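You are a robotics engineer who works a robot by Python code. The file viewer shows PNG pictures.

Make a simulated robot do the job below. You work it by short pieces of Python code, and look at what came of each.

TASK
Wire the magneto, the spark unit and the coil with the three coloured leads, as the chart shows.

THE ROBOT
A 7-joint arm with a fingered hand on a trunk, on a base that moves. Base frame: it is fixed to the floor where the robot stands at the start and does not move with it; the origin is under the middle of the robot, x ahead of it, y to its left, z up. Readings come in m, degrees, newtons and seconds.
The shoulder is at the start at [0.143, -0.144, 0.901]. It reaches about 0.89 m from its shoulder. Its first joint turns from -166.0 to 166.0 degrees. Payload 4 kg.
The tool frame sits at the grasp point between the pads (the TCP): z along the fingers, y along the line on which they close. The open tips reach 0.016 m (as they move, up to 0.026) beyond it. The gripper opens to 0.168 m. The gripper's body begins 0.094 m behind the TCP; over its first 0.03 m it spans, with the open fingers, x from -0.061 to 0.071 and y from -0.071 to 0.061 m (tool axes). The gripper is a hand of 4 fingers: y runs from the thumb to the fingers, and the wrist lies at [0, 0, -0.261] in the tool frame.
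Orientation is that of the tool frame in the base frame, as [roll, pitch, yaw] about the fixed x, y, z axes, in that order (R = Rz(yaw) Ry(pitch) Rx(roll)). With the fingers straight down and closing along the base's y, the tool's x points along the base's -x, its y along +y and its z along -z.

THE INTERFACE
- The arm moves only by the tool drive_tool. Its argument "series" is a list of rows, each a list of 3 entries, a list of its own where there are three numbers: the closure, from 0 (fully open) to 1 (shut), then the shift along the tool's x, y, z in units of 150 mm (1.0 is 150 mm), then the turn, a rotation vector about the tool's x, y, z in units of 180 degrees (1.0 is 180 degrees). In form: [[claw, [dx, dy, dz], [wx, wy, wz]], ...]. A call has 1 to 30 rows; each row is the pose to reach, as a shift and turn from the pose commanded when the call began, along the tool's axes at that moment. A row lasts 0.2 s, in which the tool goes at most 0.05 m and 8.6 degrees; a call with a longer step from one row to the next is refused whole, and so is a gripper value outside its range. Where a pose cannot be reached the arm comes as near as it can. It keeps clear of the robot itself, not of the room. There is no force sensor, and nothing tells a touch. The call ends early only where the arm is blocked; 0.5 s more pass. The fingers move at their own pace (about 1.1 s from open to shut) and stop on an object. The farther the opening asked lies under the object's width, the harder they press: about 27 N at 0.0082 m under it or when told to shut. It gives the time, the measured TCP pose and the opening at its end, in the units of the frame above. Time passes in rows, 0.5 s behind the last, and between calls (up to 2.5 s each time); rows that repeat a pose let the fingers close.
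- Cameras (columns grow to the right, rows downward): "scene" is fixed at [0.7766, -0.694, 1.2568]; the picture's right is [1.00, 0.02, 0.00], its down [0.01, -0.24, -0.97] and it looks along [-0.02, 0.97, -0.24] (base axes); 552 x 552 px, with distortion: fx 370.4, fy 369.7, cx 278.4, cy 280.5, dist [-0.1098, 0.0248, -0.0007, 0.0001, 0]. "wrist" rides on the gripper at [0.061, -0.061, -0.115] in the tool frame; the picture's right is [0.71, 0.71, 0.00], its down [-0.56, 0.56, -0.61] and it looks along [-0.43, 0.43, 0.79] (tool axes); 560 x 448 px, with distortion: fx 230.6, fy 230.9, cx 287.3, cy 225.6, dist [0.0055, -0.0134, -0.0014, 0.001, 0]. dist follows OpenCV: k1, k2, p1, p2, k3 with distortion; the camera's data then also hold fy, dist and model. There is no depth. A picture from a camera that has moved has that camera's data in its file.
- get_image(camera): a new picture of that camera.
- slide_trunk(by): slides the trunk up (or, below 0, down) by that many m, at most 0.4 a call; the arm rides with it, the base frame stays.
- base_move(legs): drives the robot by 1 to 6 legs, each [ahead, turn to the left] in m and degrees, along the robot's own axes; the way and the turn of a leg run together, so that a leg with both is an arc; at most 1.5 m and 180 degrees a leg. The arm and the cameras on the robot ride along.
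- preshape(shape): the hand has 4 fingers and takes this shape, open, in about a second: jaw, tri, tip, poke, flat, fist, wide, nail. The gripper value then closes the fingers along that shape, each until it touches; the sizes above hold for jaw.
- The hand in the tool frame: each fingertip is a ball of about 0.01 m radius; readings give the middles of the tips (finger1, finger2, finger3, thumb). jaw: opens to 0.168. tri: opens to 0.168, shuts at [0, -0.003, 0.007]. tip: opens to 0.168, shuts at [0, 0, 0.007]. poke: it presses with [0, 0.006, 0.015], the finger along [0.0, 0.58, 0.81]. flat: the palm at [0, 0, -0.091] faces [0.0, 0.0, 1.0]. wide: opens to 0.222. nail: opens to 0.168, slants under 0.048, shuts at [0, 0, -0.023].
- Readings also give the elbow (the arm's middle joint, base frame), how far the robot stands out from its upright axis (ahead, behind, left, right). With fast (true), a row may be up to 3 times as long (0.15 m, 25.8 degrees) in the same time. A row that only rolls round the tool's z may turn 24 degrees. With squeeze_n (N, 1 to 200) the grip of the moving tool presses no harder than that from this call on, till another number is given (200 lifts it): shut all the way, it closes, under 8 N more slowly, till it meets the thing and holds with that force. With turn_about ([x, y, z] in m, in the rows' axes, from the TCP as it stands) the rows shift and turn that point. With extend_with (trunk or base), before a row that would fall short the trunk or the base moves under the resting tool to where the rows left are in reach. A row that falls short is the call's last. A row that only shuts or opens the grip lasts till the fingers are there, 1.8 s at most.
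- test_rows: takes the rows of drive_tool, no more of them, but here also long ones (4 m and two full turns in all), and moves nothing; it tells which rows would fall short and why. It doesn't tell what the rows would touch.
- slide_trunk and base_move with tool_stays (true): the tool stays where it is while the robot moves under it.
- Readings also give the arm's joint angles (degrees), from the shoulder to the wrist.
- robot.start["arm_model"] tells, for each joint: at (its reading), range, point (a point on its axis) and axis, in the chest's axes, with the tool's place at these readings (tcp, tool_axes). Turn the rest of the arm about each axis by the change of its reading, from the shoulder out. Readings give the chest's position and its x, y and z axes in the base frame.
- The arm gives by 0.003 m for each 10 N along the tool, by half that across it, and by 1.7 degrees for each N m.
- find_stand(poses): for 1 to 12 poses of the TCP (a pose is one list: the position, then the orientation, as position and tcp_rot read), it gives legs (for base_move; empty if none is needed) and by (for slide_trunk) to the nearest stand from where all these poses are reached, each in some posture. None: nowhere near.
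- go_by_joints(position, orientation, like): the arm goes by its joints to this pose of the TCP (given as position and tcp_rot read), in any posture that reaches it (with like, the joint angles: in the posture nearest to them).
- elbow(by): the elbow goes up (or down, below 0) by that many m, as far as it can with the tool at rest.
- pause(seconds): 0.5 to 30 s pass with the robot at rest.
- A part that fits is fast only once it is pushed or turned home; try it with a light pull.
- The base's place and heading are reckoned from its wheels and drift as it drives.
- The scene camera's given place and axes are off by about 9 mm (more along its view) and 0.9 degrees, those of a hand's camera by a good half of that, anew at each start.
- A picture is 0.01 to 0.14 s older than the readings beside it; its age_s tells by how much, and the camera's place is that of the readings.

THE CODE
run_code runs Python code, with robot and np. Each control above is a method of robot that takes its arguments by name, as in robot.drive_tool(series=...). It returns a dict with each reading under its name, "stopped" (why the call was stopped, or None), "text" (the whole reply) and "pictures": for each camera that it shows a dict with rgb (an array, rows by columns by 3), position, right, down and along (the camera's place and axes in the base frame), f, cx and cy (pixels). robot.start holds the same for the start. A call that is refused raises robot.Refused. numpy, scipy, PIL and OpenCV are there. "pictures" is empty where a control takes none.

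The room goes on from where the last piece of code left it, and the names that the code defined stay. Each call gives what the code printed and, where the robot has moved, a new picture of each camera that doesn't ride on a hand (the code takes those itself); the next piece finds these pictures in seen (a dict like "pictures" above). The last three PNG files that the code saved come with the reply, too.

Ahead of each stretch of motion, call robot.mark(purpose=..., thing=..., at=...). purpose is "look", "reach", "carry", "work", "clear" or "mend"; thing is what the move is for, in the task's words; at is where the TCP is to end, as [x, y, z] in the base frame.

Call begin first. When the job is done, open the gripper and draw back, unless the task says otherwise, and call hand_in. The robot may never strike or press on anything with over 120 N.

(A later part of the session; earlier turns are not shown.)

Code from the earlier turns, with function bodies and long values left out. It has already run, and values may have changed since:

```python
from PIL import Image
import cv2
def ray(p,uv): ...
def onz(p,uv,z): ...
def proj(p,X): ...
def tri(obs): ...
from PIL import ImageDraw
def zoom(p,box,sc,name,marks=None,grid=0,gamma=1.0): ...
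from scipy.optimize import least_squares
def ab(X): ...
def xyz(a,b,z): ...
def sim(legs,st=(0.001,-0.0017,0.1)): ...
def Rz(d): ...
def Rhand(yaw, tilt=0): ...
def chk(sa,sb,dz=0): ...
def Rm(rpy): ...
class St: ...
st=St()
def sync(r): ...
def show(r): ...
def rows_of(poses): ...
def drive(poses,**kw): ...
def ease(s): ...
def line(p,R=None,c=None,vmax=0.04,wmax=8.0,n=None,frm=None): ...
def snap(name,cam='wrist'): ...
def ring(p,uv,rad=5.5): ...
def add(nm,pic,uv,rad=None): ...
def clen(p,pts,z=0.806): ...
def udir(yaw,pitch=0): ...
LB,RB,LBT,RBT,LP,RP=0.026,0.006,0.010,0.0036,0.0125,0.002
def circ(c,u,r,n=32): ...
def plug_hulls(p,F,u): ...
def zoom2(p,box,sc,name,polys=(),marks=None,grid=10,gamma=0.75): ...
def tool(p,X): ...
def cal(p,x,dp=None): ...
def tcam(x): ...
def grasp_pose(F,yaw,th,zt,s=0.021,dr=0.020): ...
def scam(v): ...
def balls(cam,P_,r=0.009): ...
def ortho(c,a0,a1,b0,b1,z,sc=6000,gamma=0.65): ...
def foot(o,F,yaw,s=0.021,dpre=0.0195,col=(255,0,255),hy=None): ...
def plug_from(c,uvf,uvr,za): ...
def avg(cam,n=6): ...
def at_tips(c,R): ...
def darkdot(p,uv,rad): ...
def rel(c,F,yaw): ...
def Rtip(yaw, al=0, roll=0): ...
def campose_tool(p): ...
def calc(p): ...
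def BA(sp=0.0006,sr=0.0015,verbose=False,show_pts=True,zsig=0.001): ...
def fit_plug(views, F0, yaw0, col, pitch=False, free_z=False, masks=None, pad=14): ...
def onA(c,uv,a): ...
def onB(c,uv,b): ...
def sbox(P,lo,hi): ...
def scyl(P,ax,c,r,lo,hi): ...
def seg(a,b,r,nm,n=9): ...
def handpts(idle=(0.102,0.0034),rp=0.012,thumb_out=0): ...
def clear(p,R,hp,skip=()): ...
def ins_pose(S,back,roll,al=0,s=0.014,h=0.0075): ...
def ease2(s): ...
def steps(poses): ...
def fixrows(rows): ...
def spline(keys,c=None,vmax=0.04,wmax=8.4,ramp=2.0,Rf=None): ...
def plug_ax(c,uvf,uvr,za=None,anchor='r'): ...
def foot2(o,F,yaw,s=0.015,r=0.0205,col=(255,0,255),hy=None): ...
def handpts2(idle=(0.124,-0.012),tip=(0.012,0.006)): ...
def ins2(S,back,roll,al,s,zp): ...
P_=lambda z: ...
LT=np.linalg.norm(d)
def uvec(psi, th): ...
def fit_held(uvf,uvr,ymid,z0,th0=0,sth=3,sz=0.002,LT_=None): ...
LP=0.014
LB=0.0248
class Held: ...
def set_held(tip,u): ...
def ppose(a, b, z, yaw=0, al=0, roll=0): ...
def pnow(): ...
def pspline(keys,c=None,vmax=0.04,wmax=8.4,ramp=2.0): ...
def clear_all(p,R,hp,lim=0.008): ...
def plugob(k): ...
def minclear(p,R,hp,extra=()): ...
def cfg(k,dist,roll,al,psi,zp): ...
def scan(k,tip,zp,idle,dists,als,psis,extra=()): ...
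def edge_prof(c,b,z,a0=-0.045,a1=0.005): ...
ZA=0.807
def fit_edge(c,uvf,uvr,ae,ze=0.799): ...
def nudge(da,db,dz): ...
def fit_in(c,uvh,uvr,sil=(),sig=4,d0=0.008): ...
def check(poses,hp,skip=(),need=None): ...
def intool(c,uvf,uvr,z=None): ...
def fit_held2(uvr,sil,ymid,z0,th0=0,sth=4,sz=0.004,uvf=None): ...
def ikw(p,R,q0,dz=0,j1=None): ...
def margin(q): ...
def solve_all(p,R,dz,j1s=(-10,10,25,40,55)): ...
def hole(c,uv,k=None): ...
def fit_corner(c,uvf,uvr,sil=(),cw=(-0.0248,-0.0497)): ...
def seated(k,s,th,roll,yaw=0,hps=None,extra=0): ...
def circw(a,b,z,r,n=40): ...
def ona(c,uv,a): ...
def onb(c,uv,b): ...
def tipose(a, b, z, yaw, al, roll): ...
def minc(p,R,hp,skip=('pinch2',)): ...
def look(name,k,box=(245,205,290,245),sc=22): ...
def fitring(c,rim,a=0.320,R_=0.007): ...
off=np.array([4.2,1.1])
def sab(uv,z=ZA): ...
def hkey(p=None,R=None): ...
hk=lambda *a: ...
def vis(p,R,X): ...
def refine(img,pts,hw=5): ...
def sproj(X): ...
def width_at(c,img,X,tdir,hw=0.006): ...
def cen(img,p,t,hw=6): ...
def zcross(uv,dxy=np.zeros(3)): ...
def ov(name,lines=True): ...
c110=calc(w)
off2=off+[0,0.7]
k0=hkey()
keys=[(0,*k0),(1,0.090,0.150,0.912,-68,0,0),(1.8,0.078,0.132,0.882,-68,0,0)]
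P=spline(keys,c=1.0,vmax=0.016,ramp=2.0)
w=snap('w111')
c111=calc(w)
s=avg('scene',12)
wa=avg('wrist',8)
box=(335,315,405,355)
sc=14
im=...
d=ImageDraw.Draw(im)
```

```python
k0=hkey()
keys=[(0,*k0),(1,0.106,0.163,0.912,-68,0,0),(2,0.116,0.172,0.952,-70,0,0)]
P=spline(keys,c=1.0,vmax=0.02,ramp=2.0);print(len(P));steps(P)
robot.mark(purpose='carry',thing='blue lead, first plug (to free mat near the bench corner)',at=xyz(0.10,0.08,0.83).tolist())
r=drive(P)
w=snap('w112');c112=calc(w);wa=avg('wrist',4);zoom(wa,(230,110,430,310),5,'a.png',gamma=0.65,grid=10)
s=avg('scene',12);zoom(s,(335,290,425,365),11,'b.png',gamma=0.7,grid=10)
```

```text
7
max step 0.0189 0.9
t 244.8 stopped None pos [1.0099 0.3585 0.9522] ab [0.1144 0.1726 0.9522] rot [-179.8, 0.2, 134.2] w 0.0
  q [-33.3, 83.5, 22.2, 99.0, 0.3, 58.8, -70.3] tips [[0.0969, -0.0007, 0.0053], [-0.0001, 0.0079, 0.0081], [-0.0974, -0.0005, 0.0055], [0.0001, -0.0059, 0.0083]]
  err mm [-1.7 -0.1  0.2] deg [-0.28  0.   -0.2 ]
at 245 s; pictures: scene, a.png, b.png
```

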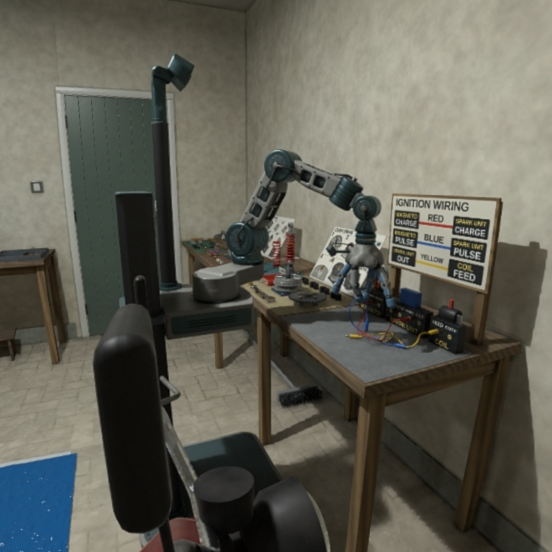

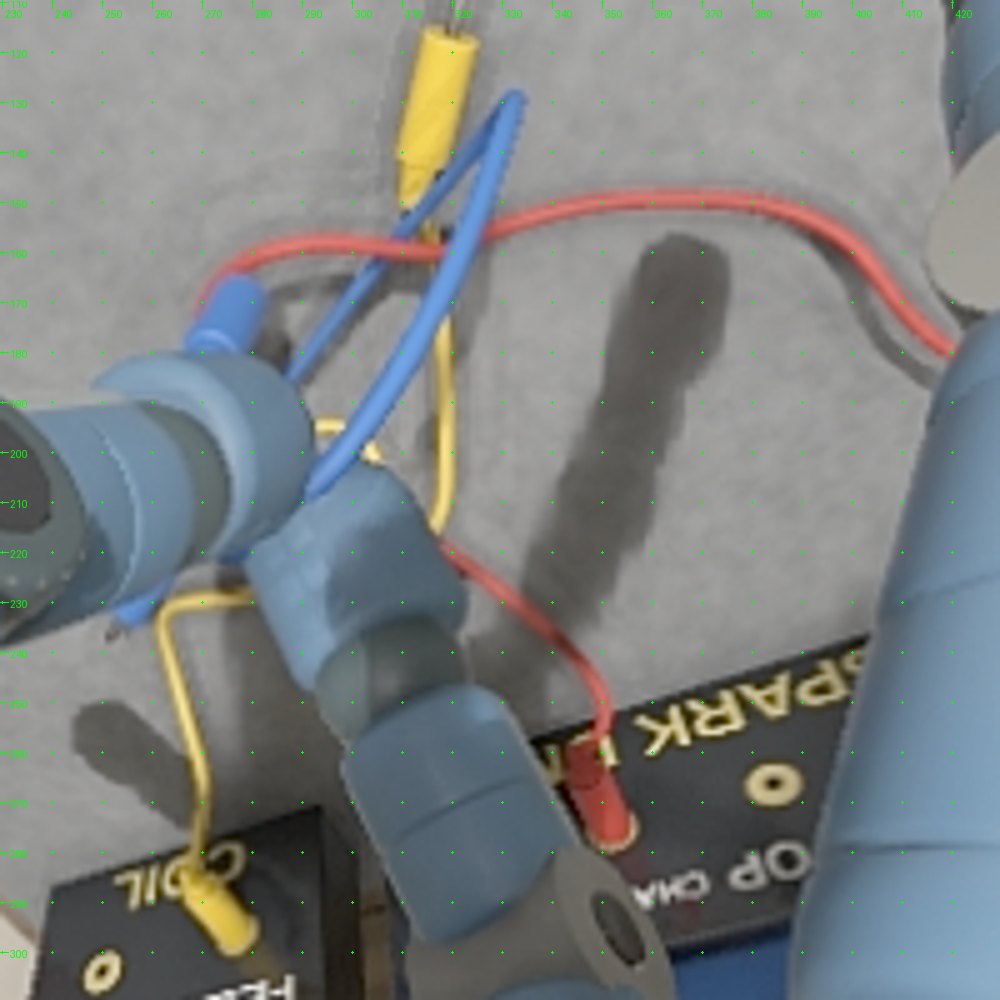

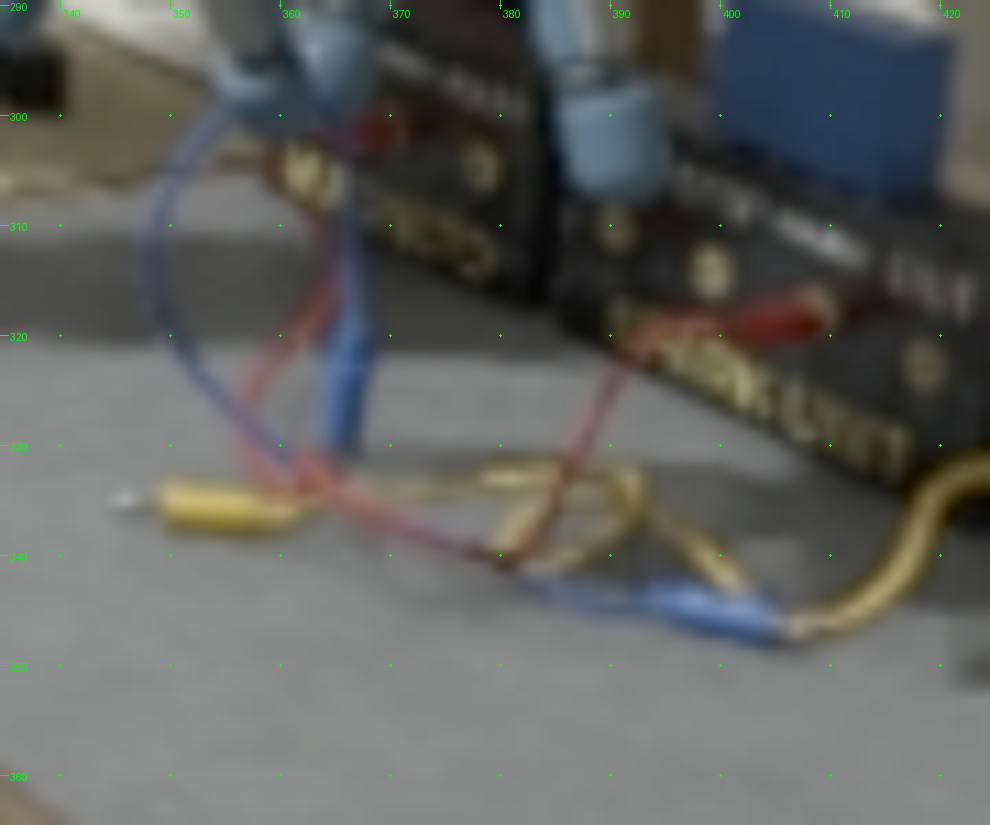

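```python
k0=hkey()
keys=[(0,*k0),(0.6,0.108,0.145,0.964,-78,0,0),(1.6,0.075,0.07,0.962,-108,0,0),(2.6,0.04,0.015,0.935,-135,0,0)]
P=spline(keys,c=1.0,vmax=0.02,wmax=7,ramp=3.0);print(len(P));steps(P)
t=robot.test_rows(series=fixrows(rows_of(P)));assert 'every row' in t['text']
r=drive(P)
w=snap('w113');c113=calc(w);wa=avg('wrist',2);Image.fromarray(wa['rgb']).resize((1120,896),Image.BICUBIC).save('a.png')
s=avg('scene',6);zoom(s,(330,300,440,390),9,'b.png',gamma=0.7,grid=10)
```

```text
15
max step 0.0162 5.7
t 248.4 stopped None pos [1.0044 0.1836 0.9356] ab [0.0372 0.0156 0.9356] rot [-179.9, 0.2, 69.4] w 0.0
  q [-14.5, 83.9, 32.5, 85.9, 0.3, 61.5, -24.7] tips [[0.0969, -0.0007, 0.0053], [-0.0001, 0.0079, 0.0081], [-0.0974, -0.0005, 0.0055], [0.0001, -0.0059, 0.0083]]
  err mm [-2.8 -0.6  0.6] deg [-0.15  0.16 -0.  ]
at 249 s; pictures: scene, a.png, b.png
```

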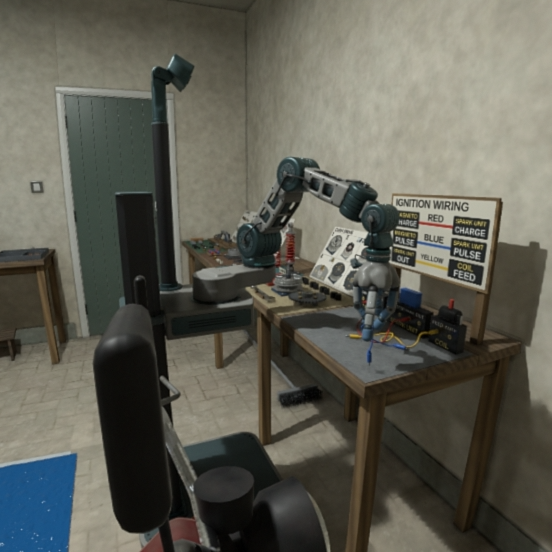

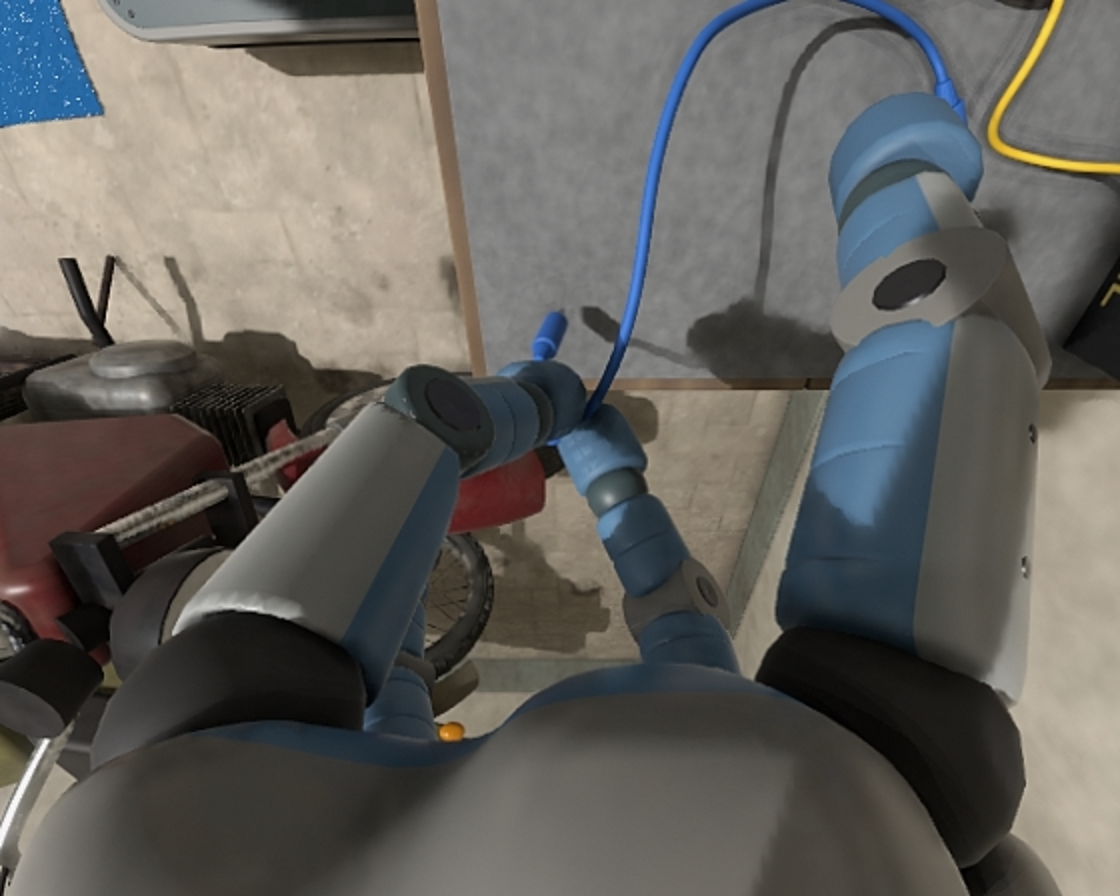

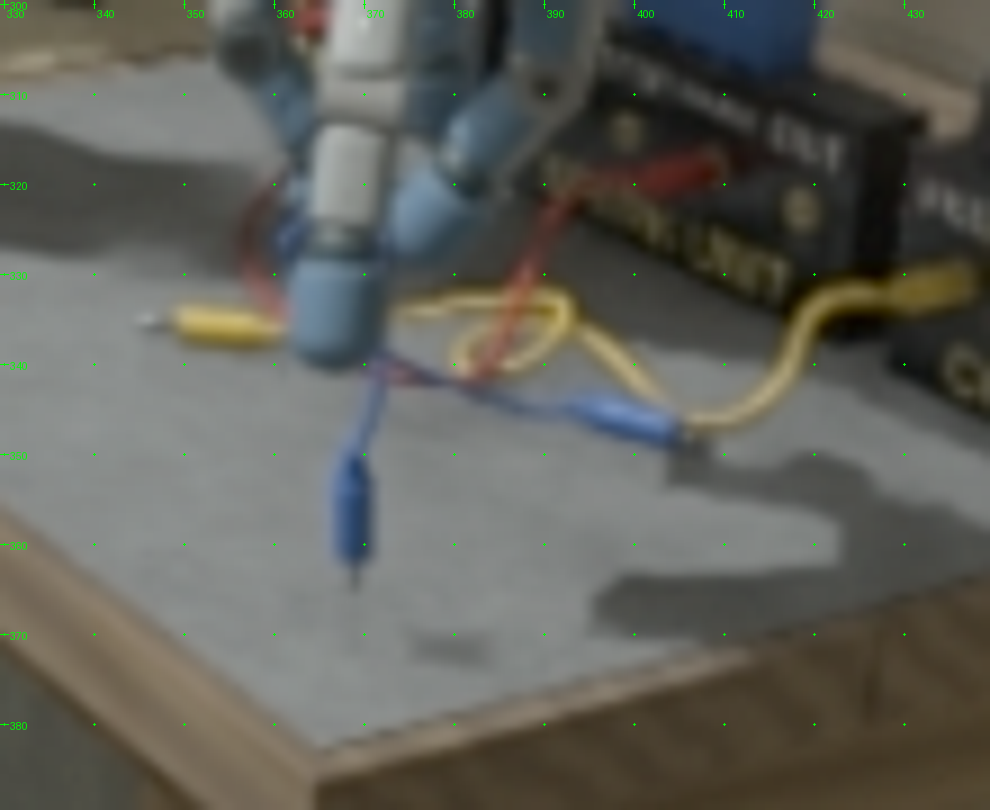

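```python
def tri(c,uvw,uvs,o=off2):
    d1=ray(c,uvw);d2=ray(s,np.array(uvs)+o);o1=np.array(c['position']);o2=np.array(s['position'])
    t=np.linalg.lstsq(np.c_[d1,-d2],o2-o1,rcond=None)[0];X1=o1+t[0]*d1;X2=o2+t[1]*d2;return ab(X1),np.linalg.norm(X1-X2).round(4)
print(tri(c113,(281,155.5),(369,364.8)),tri(c113,(271,179),(369,349.5)))
zoom(wa,(250,130,330,230),9,'a.png',grid=10,gamma=0.7)
```

```text
(array([0.0323, 0.0076, 0.8148]), np.float64(0.0009)) (array([0.0245, 0.0043, 0.8608]), np.float64(0.0))
at 249 s; pictures: a.png
```

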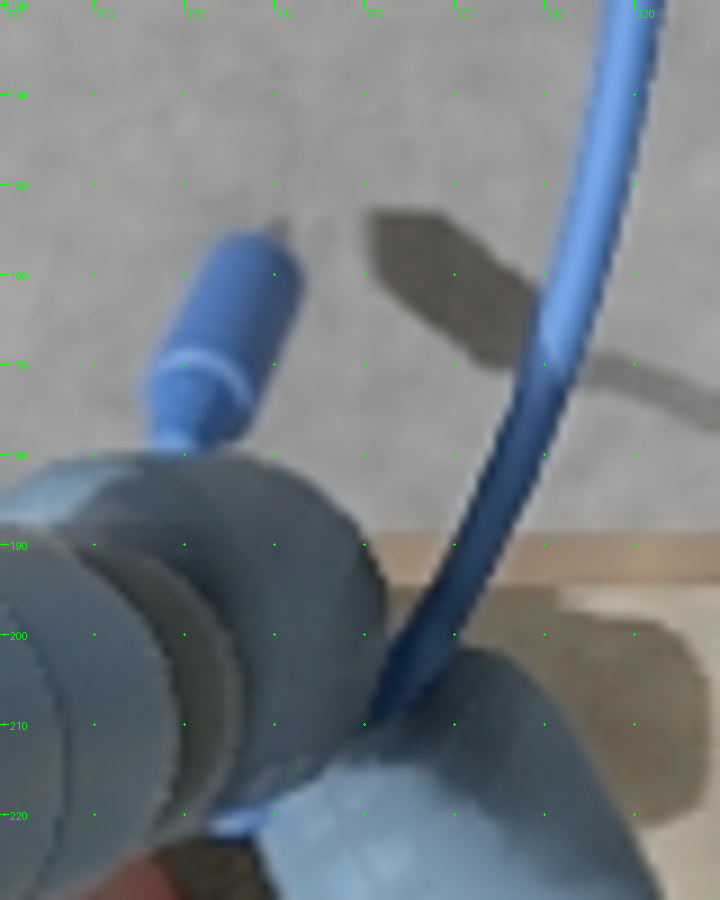

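```python
k0=hkey();q=0.7071;a0,b0=0.020,-0.005
keys=[(0,*k0),(0.7,a0+0.002,b0+0.002,0.9225,-135,0,0),(1.0,a0+0.006,b0+0.006,0.918,-135,0,0),(1.6,a0+0.035*q,b0+0.035*q,0.908,-135,-1,0),(2.4,a0+0.075*q,b0+0.075*q,0.880,-135,-3,0),(3.2,a0+0.104*q,b0+0.104*q,0.84,-135,-5,0)]
P=spline(keys,c=1.0,vmax=0.014,wmax=7,ramp=2.5);print(len(P));steps(P)
r=drive(P)
w=snap('w114');c114=calc(w);wa=avg('wrist',2);Image.fromarray(wa['rgb']).resize((1120,896),Image.BICUBIC).save('a.png')
s=avg('scene',6);zoom(s,(330,300,440,390),9,'b.png',gamma=0.7,grid=10)
```

```text
15
max step 0.0131 0.6
t 252.1 stopped None pos [1.0324 0.2555 0.8395] ab [0.0924 0.0695 0.8395] rot [-179.9, -4.7, 69.1] w 0.0
  q [-18.8, 83.0, 41.6, 91.5, -6.6, 48.4, -14.1] tips [[0.0969, -0.0007, 0.0053], [-0.0001, 0.0079, 0.0081], [-0.0974, -0.0005, 0.0055], [0.0001, -0.0059, 0.0083]]
  err mm [-1.5  0.4 -0.5] deg [-0.25  0.2  -0.29]
at 252 s; pictures: scene, a.png, b.png
```

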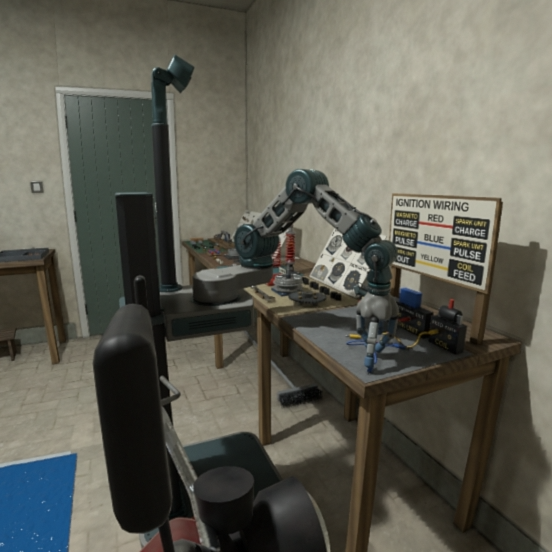

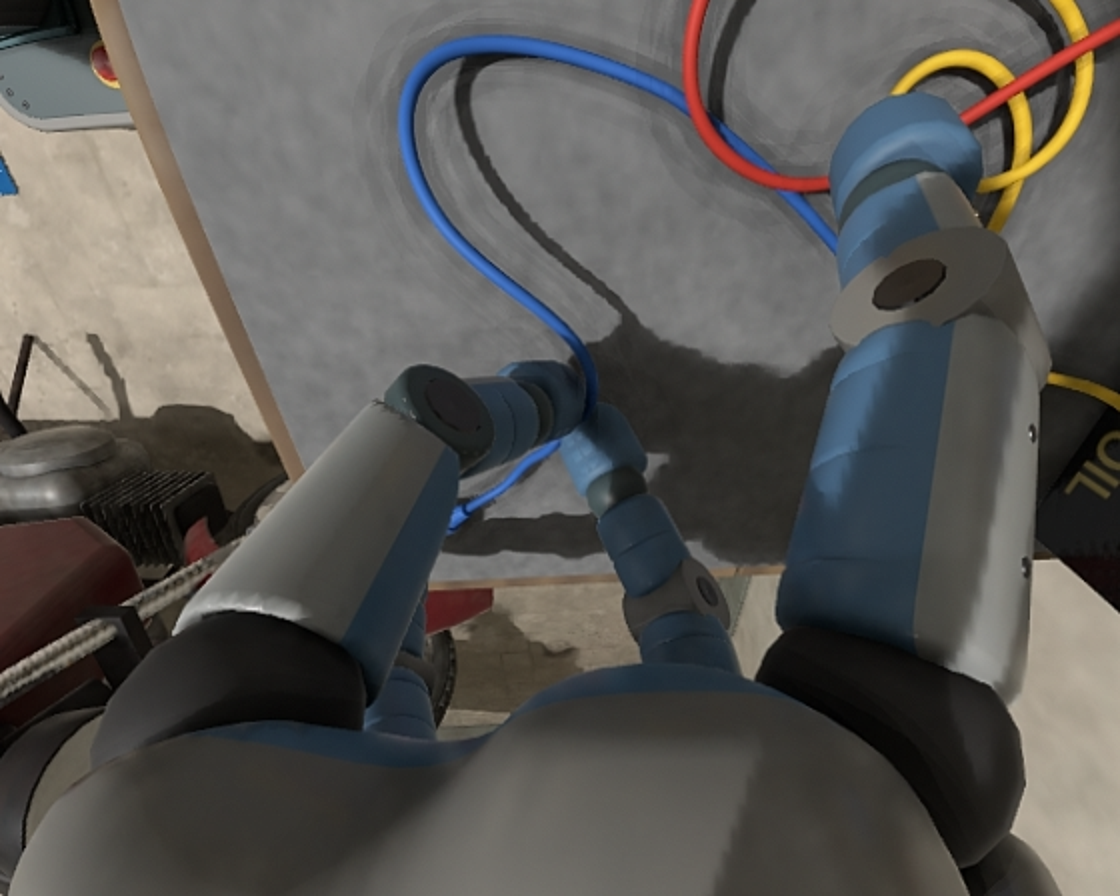

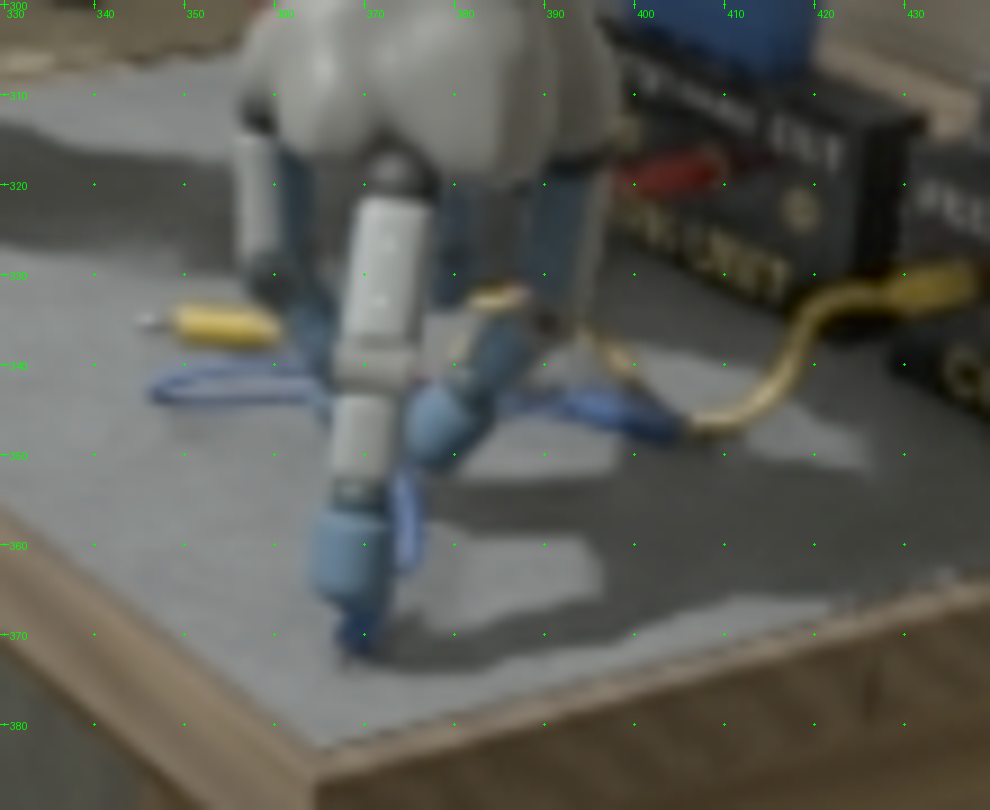

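```python
print(ab(onz(c114,(229,258),0.81)),sab((368.3,373),0.803))
robot.mark(purpose='reach',thing='blue lead, first plug',at=xyz(0.033,0.007,0.819).tolist())
k0=hkey()
r=drive([(st.p,st.R,0.885)])
keys=[(0,*k0),(0.8,0.080,0.056,0.852,-135,-4,0),(2,0.030,0.004,0.85,-135,-3,0)]
P=spline(keys,c=0.885,vmax=0.025,wmax=7,ramp=2);print(len(P));steps(P)
r=drive(P)
w=snap('w115');c115=calc(w);wa=avg('wrist',3);Image.fromarray(wa['rgb']).resize((1120,896),Image.BICUBIC).save('a.png')
zoom(wa,(240,140,360,240),8,'b.png',gamma=0.7,grid=10)
```

```text
[0.0468 0.0123 0.81  ] [ 0.0192 -0.0068  0.803 ]
t 253.3 stopped None pos [1.0322 0.2555 0.8396] ab [0.0922 0.0696 0.8396] rot [-179.9, -4.7, 69.1] w 0.0211
  q [-18.8, 83.0, 41.5, 91.5, -6.6, 48.4, -14.1] tips [[0.124, 0.0001, -0.013], [-0.0003, 0.0204, 0.0059], [-0.1239, 0.0, -0.0125], [0.0003, -0.0187, 0.0067]]
  err mm [-1.7  0.4 -0.4] deg [-0.25  0.2  -0.29]
6
max step 0.0239 0.7
t 255.0 stopped None pos [1.0003 0.1716 0.8495] ab [0.0285 0.0064 0.8495] rot [-179.9, -3.1, 69.4] w 0.0205
  q [-13.1, 86.7, 43.2, 86.0, -4.5, 52.2, -25.0] tips [[0.1251, -0.0005, -0.0124], [-0.0003, 0.0204, 0.0059], [-0.1239, 0.0, -0.0125], [0.0003, -0.0187, 0.0067]]
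  err mm [-2.4  1.6 -0.5] deg [0.13 0.06 0.01]
at 255 s; pictures: scene, a.png, b.png
```

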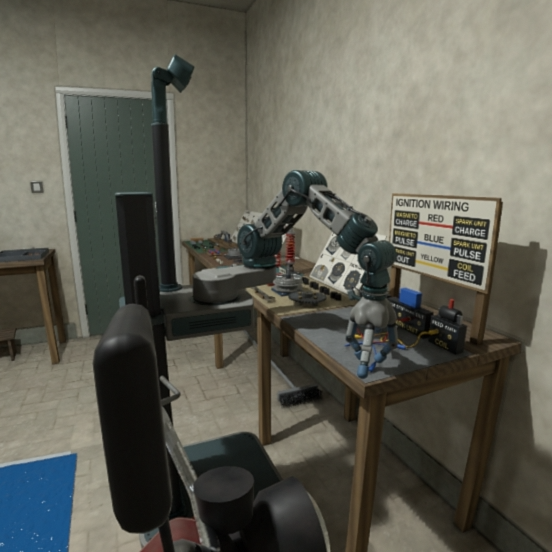

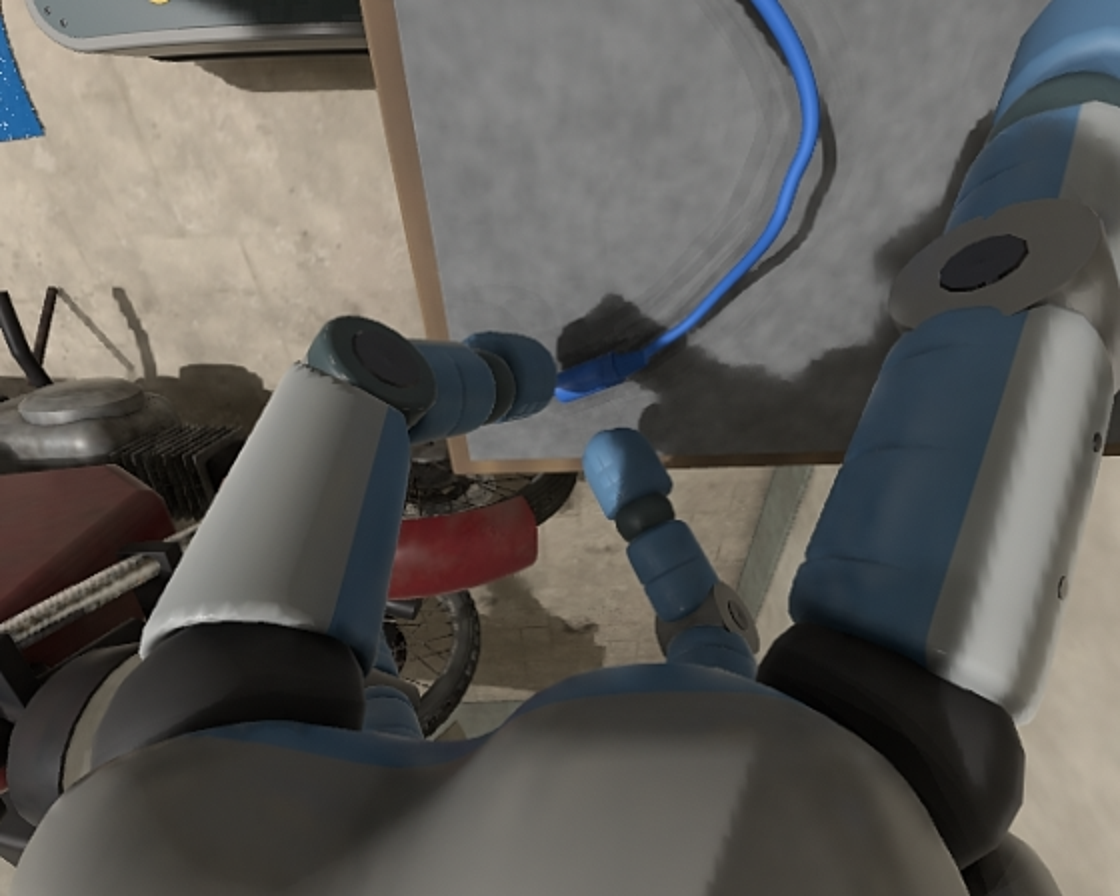

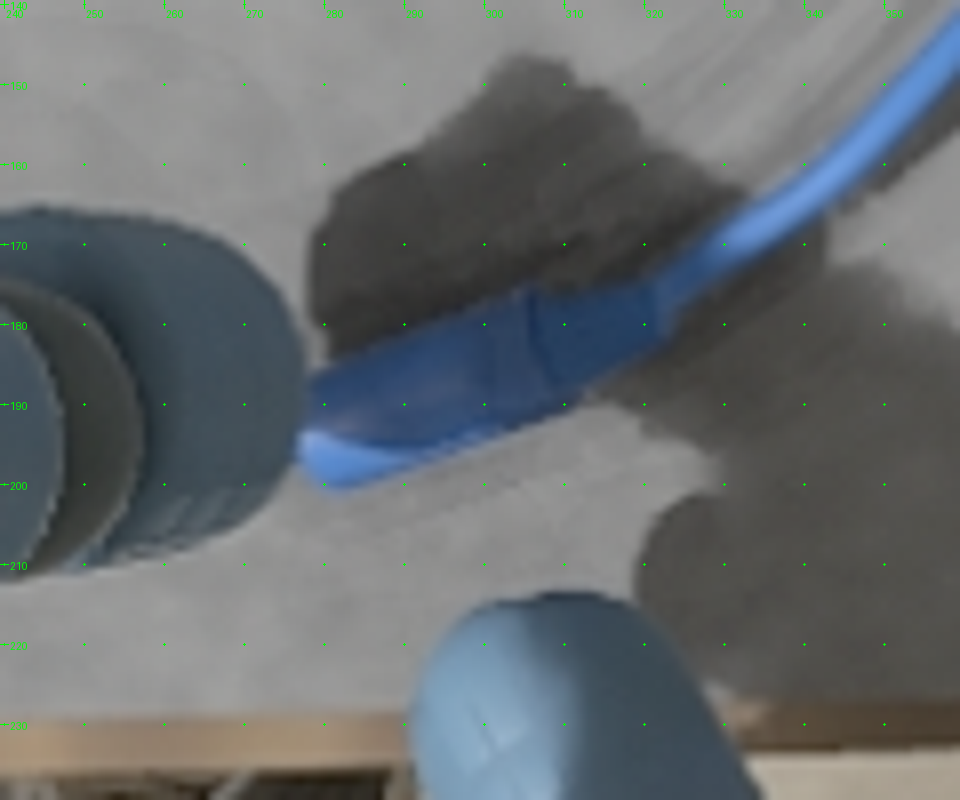

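```python
def fit_flat(c,uvr,sil,uvf=None,h0=-135,z=ZA):
    def UU(v): return udir(v[2])
    def f(v):
        u=UU(v);tip=xyz(v[0],v[1],z)
        q=proj(c,np.r_[circ(tip-LP*u,u,RB*0.98,64),circ(tip-(LP+LB)*u,u,RB*0.98,64)]).astype(np.float32);hl=cv2.convexHull(q)
        return np.r_[(proj(c,tip-LT*u)[0]-uvr)/0.7,[cv2.pointPolygonTest(hl,(float(p[0]),float(p[1])),True)/0.5 for p in sil],((proj(c,tip)[0]-uvf)/0.6 if uvf is not None else [])]
    b0=ab(onz(c,uvr,z)+udir(h0)*LT);Hs=np.diag([1e-4,1e-4,.2])
    s_=least_squares(f,[b0[0],b0[1],h0],x_scale=[.001,.001,1],jac=lambda v:np.array([(f(v+h)-f(v-h))/(2*h.sum()) for h in Hs]).T);v=s_.x;u=UU(v);tip=xyz(v[0],v[1],z)
    print('tip',ab(tip),'heading %.1f'%v[2],'s14',ab(tip-u*(LP+.014)),np.round(s_.fun,1));return tip,u,v[2]
tp,u,hdg=fit_flat(c115,(322.3,178),[(281,185.3),(292,180.8),(303,176),(290,198),(302,193.7),(282,200.8),(277,196)],h0=-155)
zoom2(wa,(240,140,360,240),8,'b.png',polys=plug_hulls(c115,tp-u*LP,u))
```

```text
tip [ 0.0117 -0.0061  0.807 ] heading -158.5 s14 [0.0377 0.0042 0.807 ] [-1.  -0.2  0.9  0.4 -0.7  0.3  0.   0.6 -0.6]
at 255 s; pictures: b.png
```

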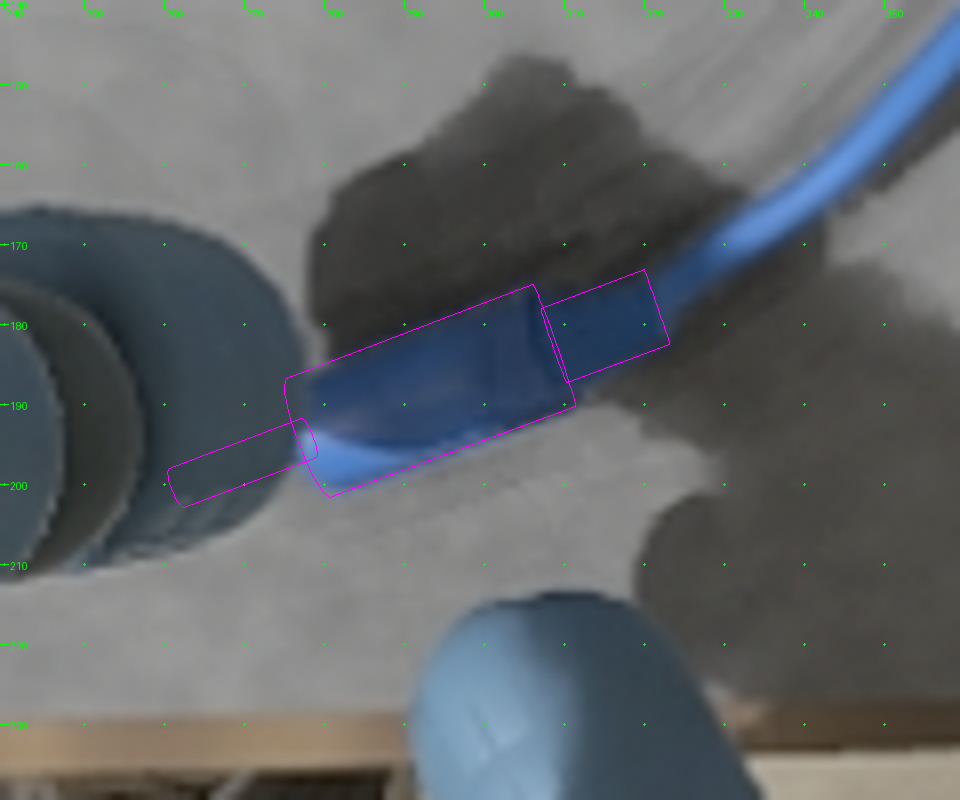

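```python
k0=hkey();tg=(0.0398,0.0042)
P=spline([(0,*k0),(1,tg[0]-0.0005,tg[1],0.833,-153,-3.5,0),(1.6,*tg,0.8188,-155,-4,0)],c=0.88,vmax=0.015)
steps(P);r=drive(P)
w=snap('w116');c116=calc(w);zoom(w,(220,150,360,260),7,'a.png',grid=10,gamma=0.7)
d=(xyz(0.0377,0.0042,ZA)-c116['t'])@c116['Rtc'];print(d*1000)
if abs(d[1])<0.0045 and abs(d[0])<0.004:
    r=drive([(st.p,st.R,1.0)],squeeze_n=3)
    w=snap('w117');c117=calc(w);zoom(w,(220,150,360,260),7,'b.png',grid=10,gamma=0.7)
```

```text
max step 0.0101 6.6
t 256.4 stopped None pos [1.0088 0.1753 0.8208] ab [0.0378 0.0063 0.8208] rot [-180.0, -3.5, 49.5] w 0.0205
  q [-12.9, 85.7, 46.6, 86.8, -5.2, 47.0, -4.1] tips [[0.1251, -0.0005, -0.0124], [-0.0003, 0.0204, 0.0059], [-0.1239, 0.0, -0.0125], [0.0003, -0.0187, 0.0067]]
  err mm [-2.7  1.   2. ] deg [-0.38  0.33  0.1 ]
[-1.5556  1.2578 13.8188]
t 257.5 stopped None pos [1.0085 0.1751 0.8212] ab [0.0374 0.0062 0.8212] rot [-180.0, -3.5, 49.6] w 0.005
  q [-12.8, 85.7, 46.6, 86.8, -5.2, 47.0, -4.2] tips [[0.1211, 0.0006, -0.0099], [-0.0001, 0.0139, 0.0065], [-0.1224, -0.0005, -0.0104], [0.0, -0.012, 0.0071]]
  err mm [-3.   0.8  2.4] deg [-0.38  0.32  0.2 ]
at 257 s; pictures: scene, a.png, b.png
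```

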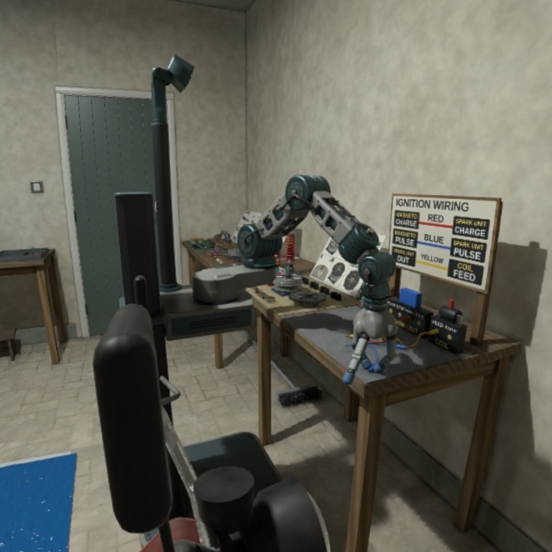

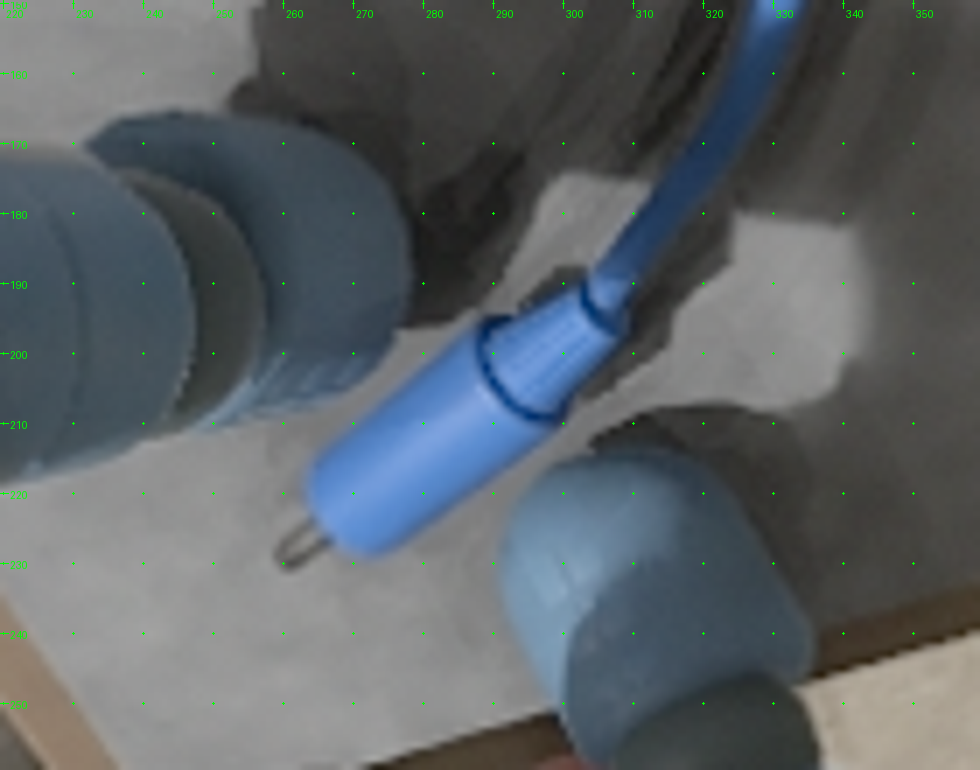

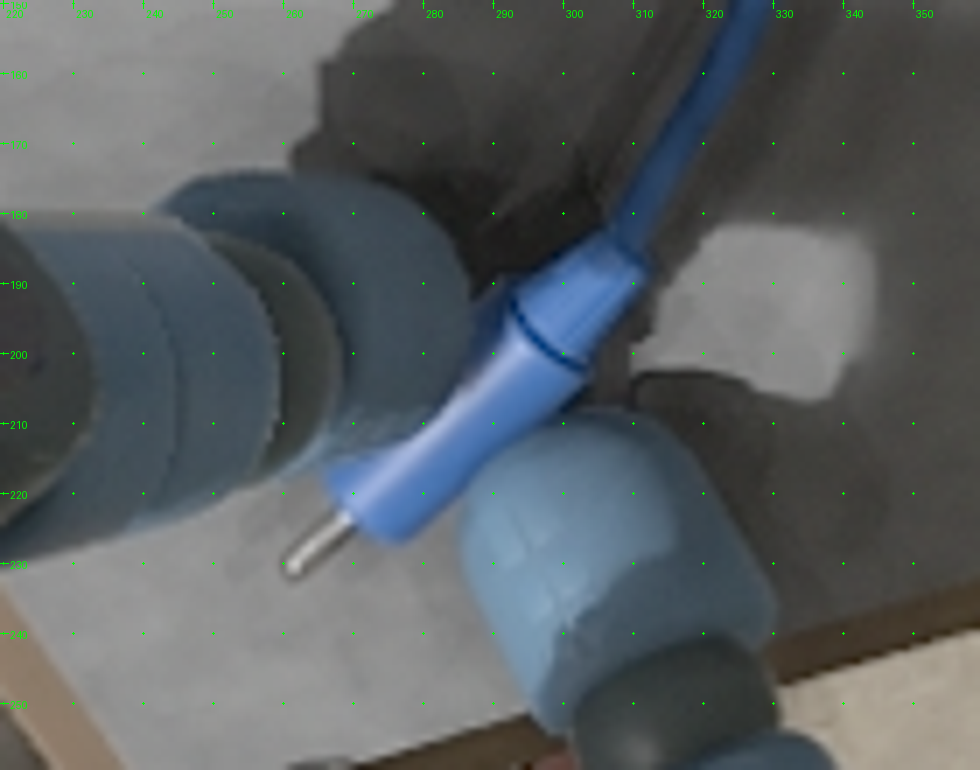

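```python
f,r_=intool(c117,(260.5,231),(309.5,185.3))
robot.mark(purpose='carry',thing='blue lead, first plug (slide to the bench corner for a deeper grip)',at=xyz(-0.0188,-0.0483,0.8185).tolist())
k0=hkey()
P=spline([(0,*k0),(0.9,0.015,-0.014,0.8183,-143,-4,0),(1.9,-0.0085,-0.0375,0.8183,-137,-3,0)],c=1.0,vmax=0.013,ramp=2.5)
steps(P);print(len(P));r=drive(P)
w=snap('w118');c118=calc(w);zoom(w,(220,150,360,260),7,'a.png',grid=10,gamma=0.7)
im,d,px,sc=ortho(c118,-0.05,0.05,-0.08,0.02,0.800,sc=8000);im.save('b.png')
```

```text
tip [-26.5   2.6  12.6] boot [20.5  1.6 15.6] len 47.0 heading -153.6 s 12.5 [ 0.0153 -0.0076  0.807 ]
max step 0.0118 4.4
8
t 259.4 stopped None pos [0.983  0.116  0.8198] ab [-0.0102 -0.0371  0.8198] rot [-179.7, -3.1, 67.0] w 0.0061
  q [-5.7, 84.8, 48.8, 82.8, -3.9, 50.2, -28.8] tips [[0.1117, 0.0002, -0.003], [-0.0001, 0.0139, 0.0065], [-0.1139, -0.0002, -0.0046], [0.0005, -0.011, 0.0067]]
  err mm [-1.8 -0.3  1.5] deg [ 0.21  0.24 -0.38]
at 259 s; pictures: scene, a.png, b.png
```

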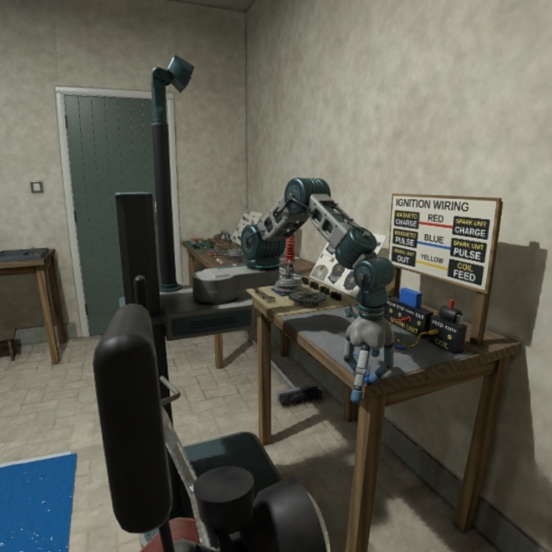

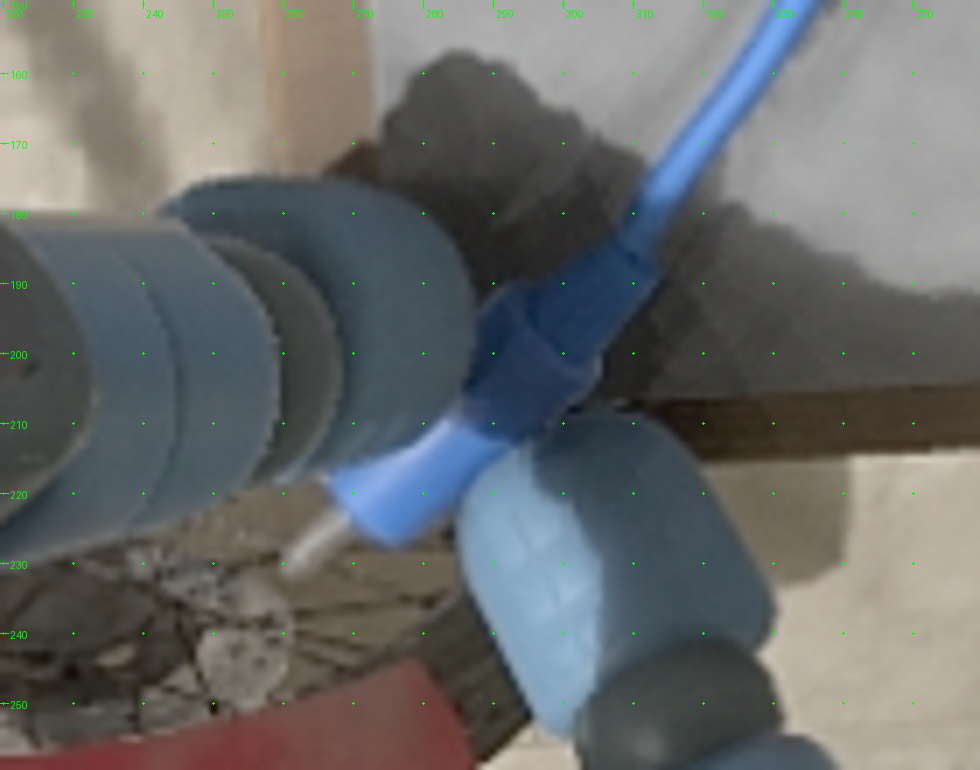

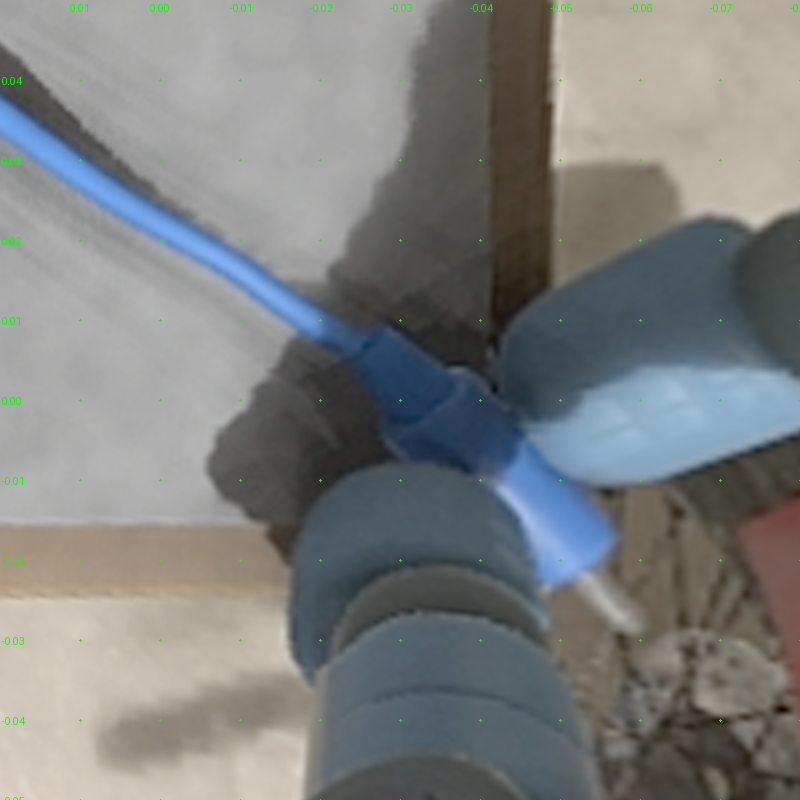

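```python
f,r_=intool(c118,(260,231.5),(310.2,186))
u=(f-r_)/np.linalg.norm(f-r_);m=ab((f+r_)/2-u*(LP+0.013-LT/2));print('s13',m)
dl=np.array([-0.0203,-0.0452])-m[:2];print(dl)
P=line(nudge(dl[0]+0.0003,dl[1]+0.0003,0.0003),Rtip(-136,-1,0),1.0,n=4)
r=drive(P)
w=snap('w119');c119=calc(w);zoom(w,(240,160,340,245),10,'a.png',grid=10,gamma=0.7)
im,d,px,sc=ortho(c119,-0.05,0.05,-0.08,0.02,0.800,sc=8000);im.save('b.png')
```

```text
tip [-25.9   1.9  11. ] boot [21.1  1.3 13.6] len 47.1 heading -136.5 s 11.9 [-0.028  -0.0546  0.807 ]
s13 [-0.009  -0.0366  0.807 ]
[-0.0113 -0.0086]
t 260.5 stopped None pos [0.9737 0.1043 0.8189] ab [-0.0235 -0.0439  0.8189] rot [-179.6, -1.0, 68.1] w 0.0061
  q [-5.3, 84.7, 49.0, 82.5, -1.1, 49.5, -32.1] tips [[0.1108, 0.0003, -0.0029], [-0.0001, 0.0139, 0.0065], [-0.1125, 0.0005, -0.004], [0.0005, -0.011, 0.0067]]
  err mm [-4.5  0.   0.3] deg [ 0.15  0.37 -0.29]
at 260 s; pictures: scene, a.png, b.png
```

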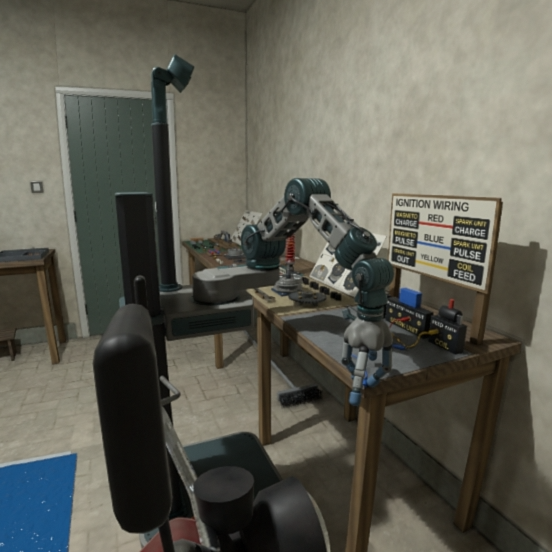

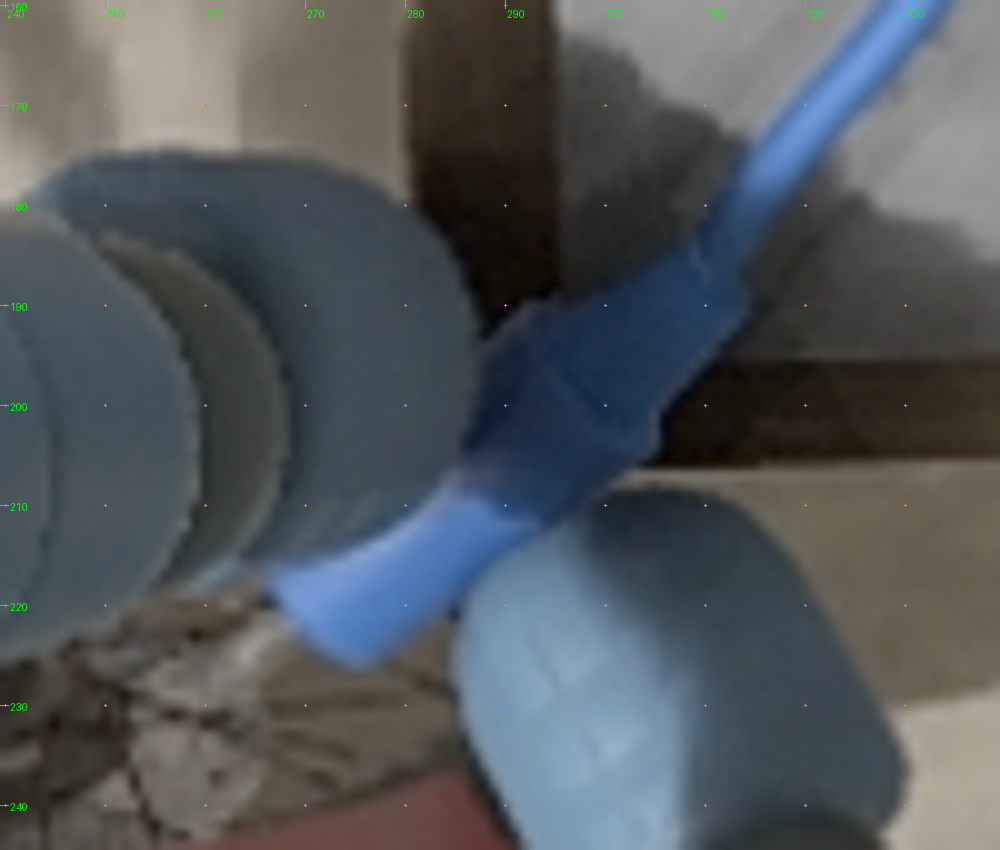

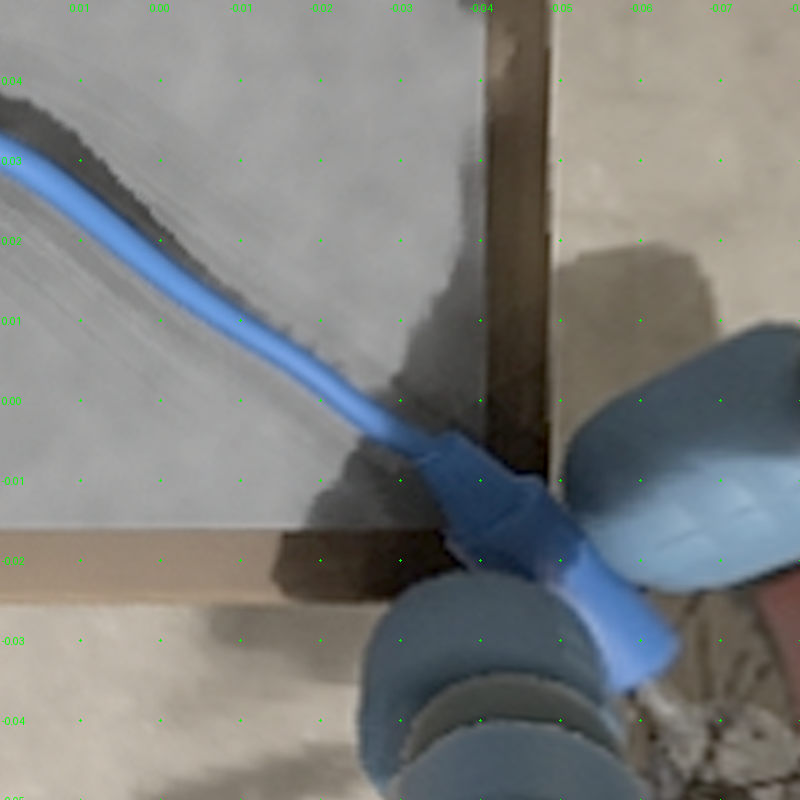

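```python
silb=[(266,218),(269,223),(275,226.3),(280,223),(300,208.3),(304.5,204),(291,190.5)]
tp,u=fit_corner(c119,(260.5,228.3),(311.5,186.2),sil=silb,cw=(-0.0252,-0.0488))
zoom2(c119,(240,160,340,245),10,'a.png',polys=plug_hulls(c119,tp-u*LP,u))
print(ab(c119['t']),ab(st.p))
```

```text
tip [-0.0419 -0.0644  0.8032] yaw -134.7 pitch -6.5 [-1.7  0.9 -2.   1.6 -0.6 -1.4 -1.1  1.  -0.8  0.4 -0.1  1. ] s13 [-0.023  -0.0453  0.8062] corner at s 8.2 lateral -0.9
[-0.0236 -0.0445  0.8188] [-0.0195 -0.0458  0.8186]
at 260 s; pictures: a.png
```

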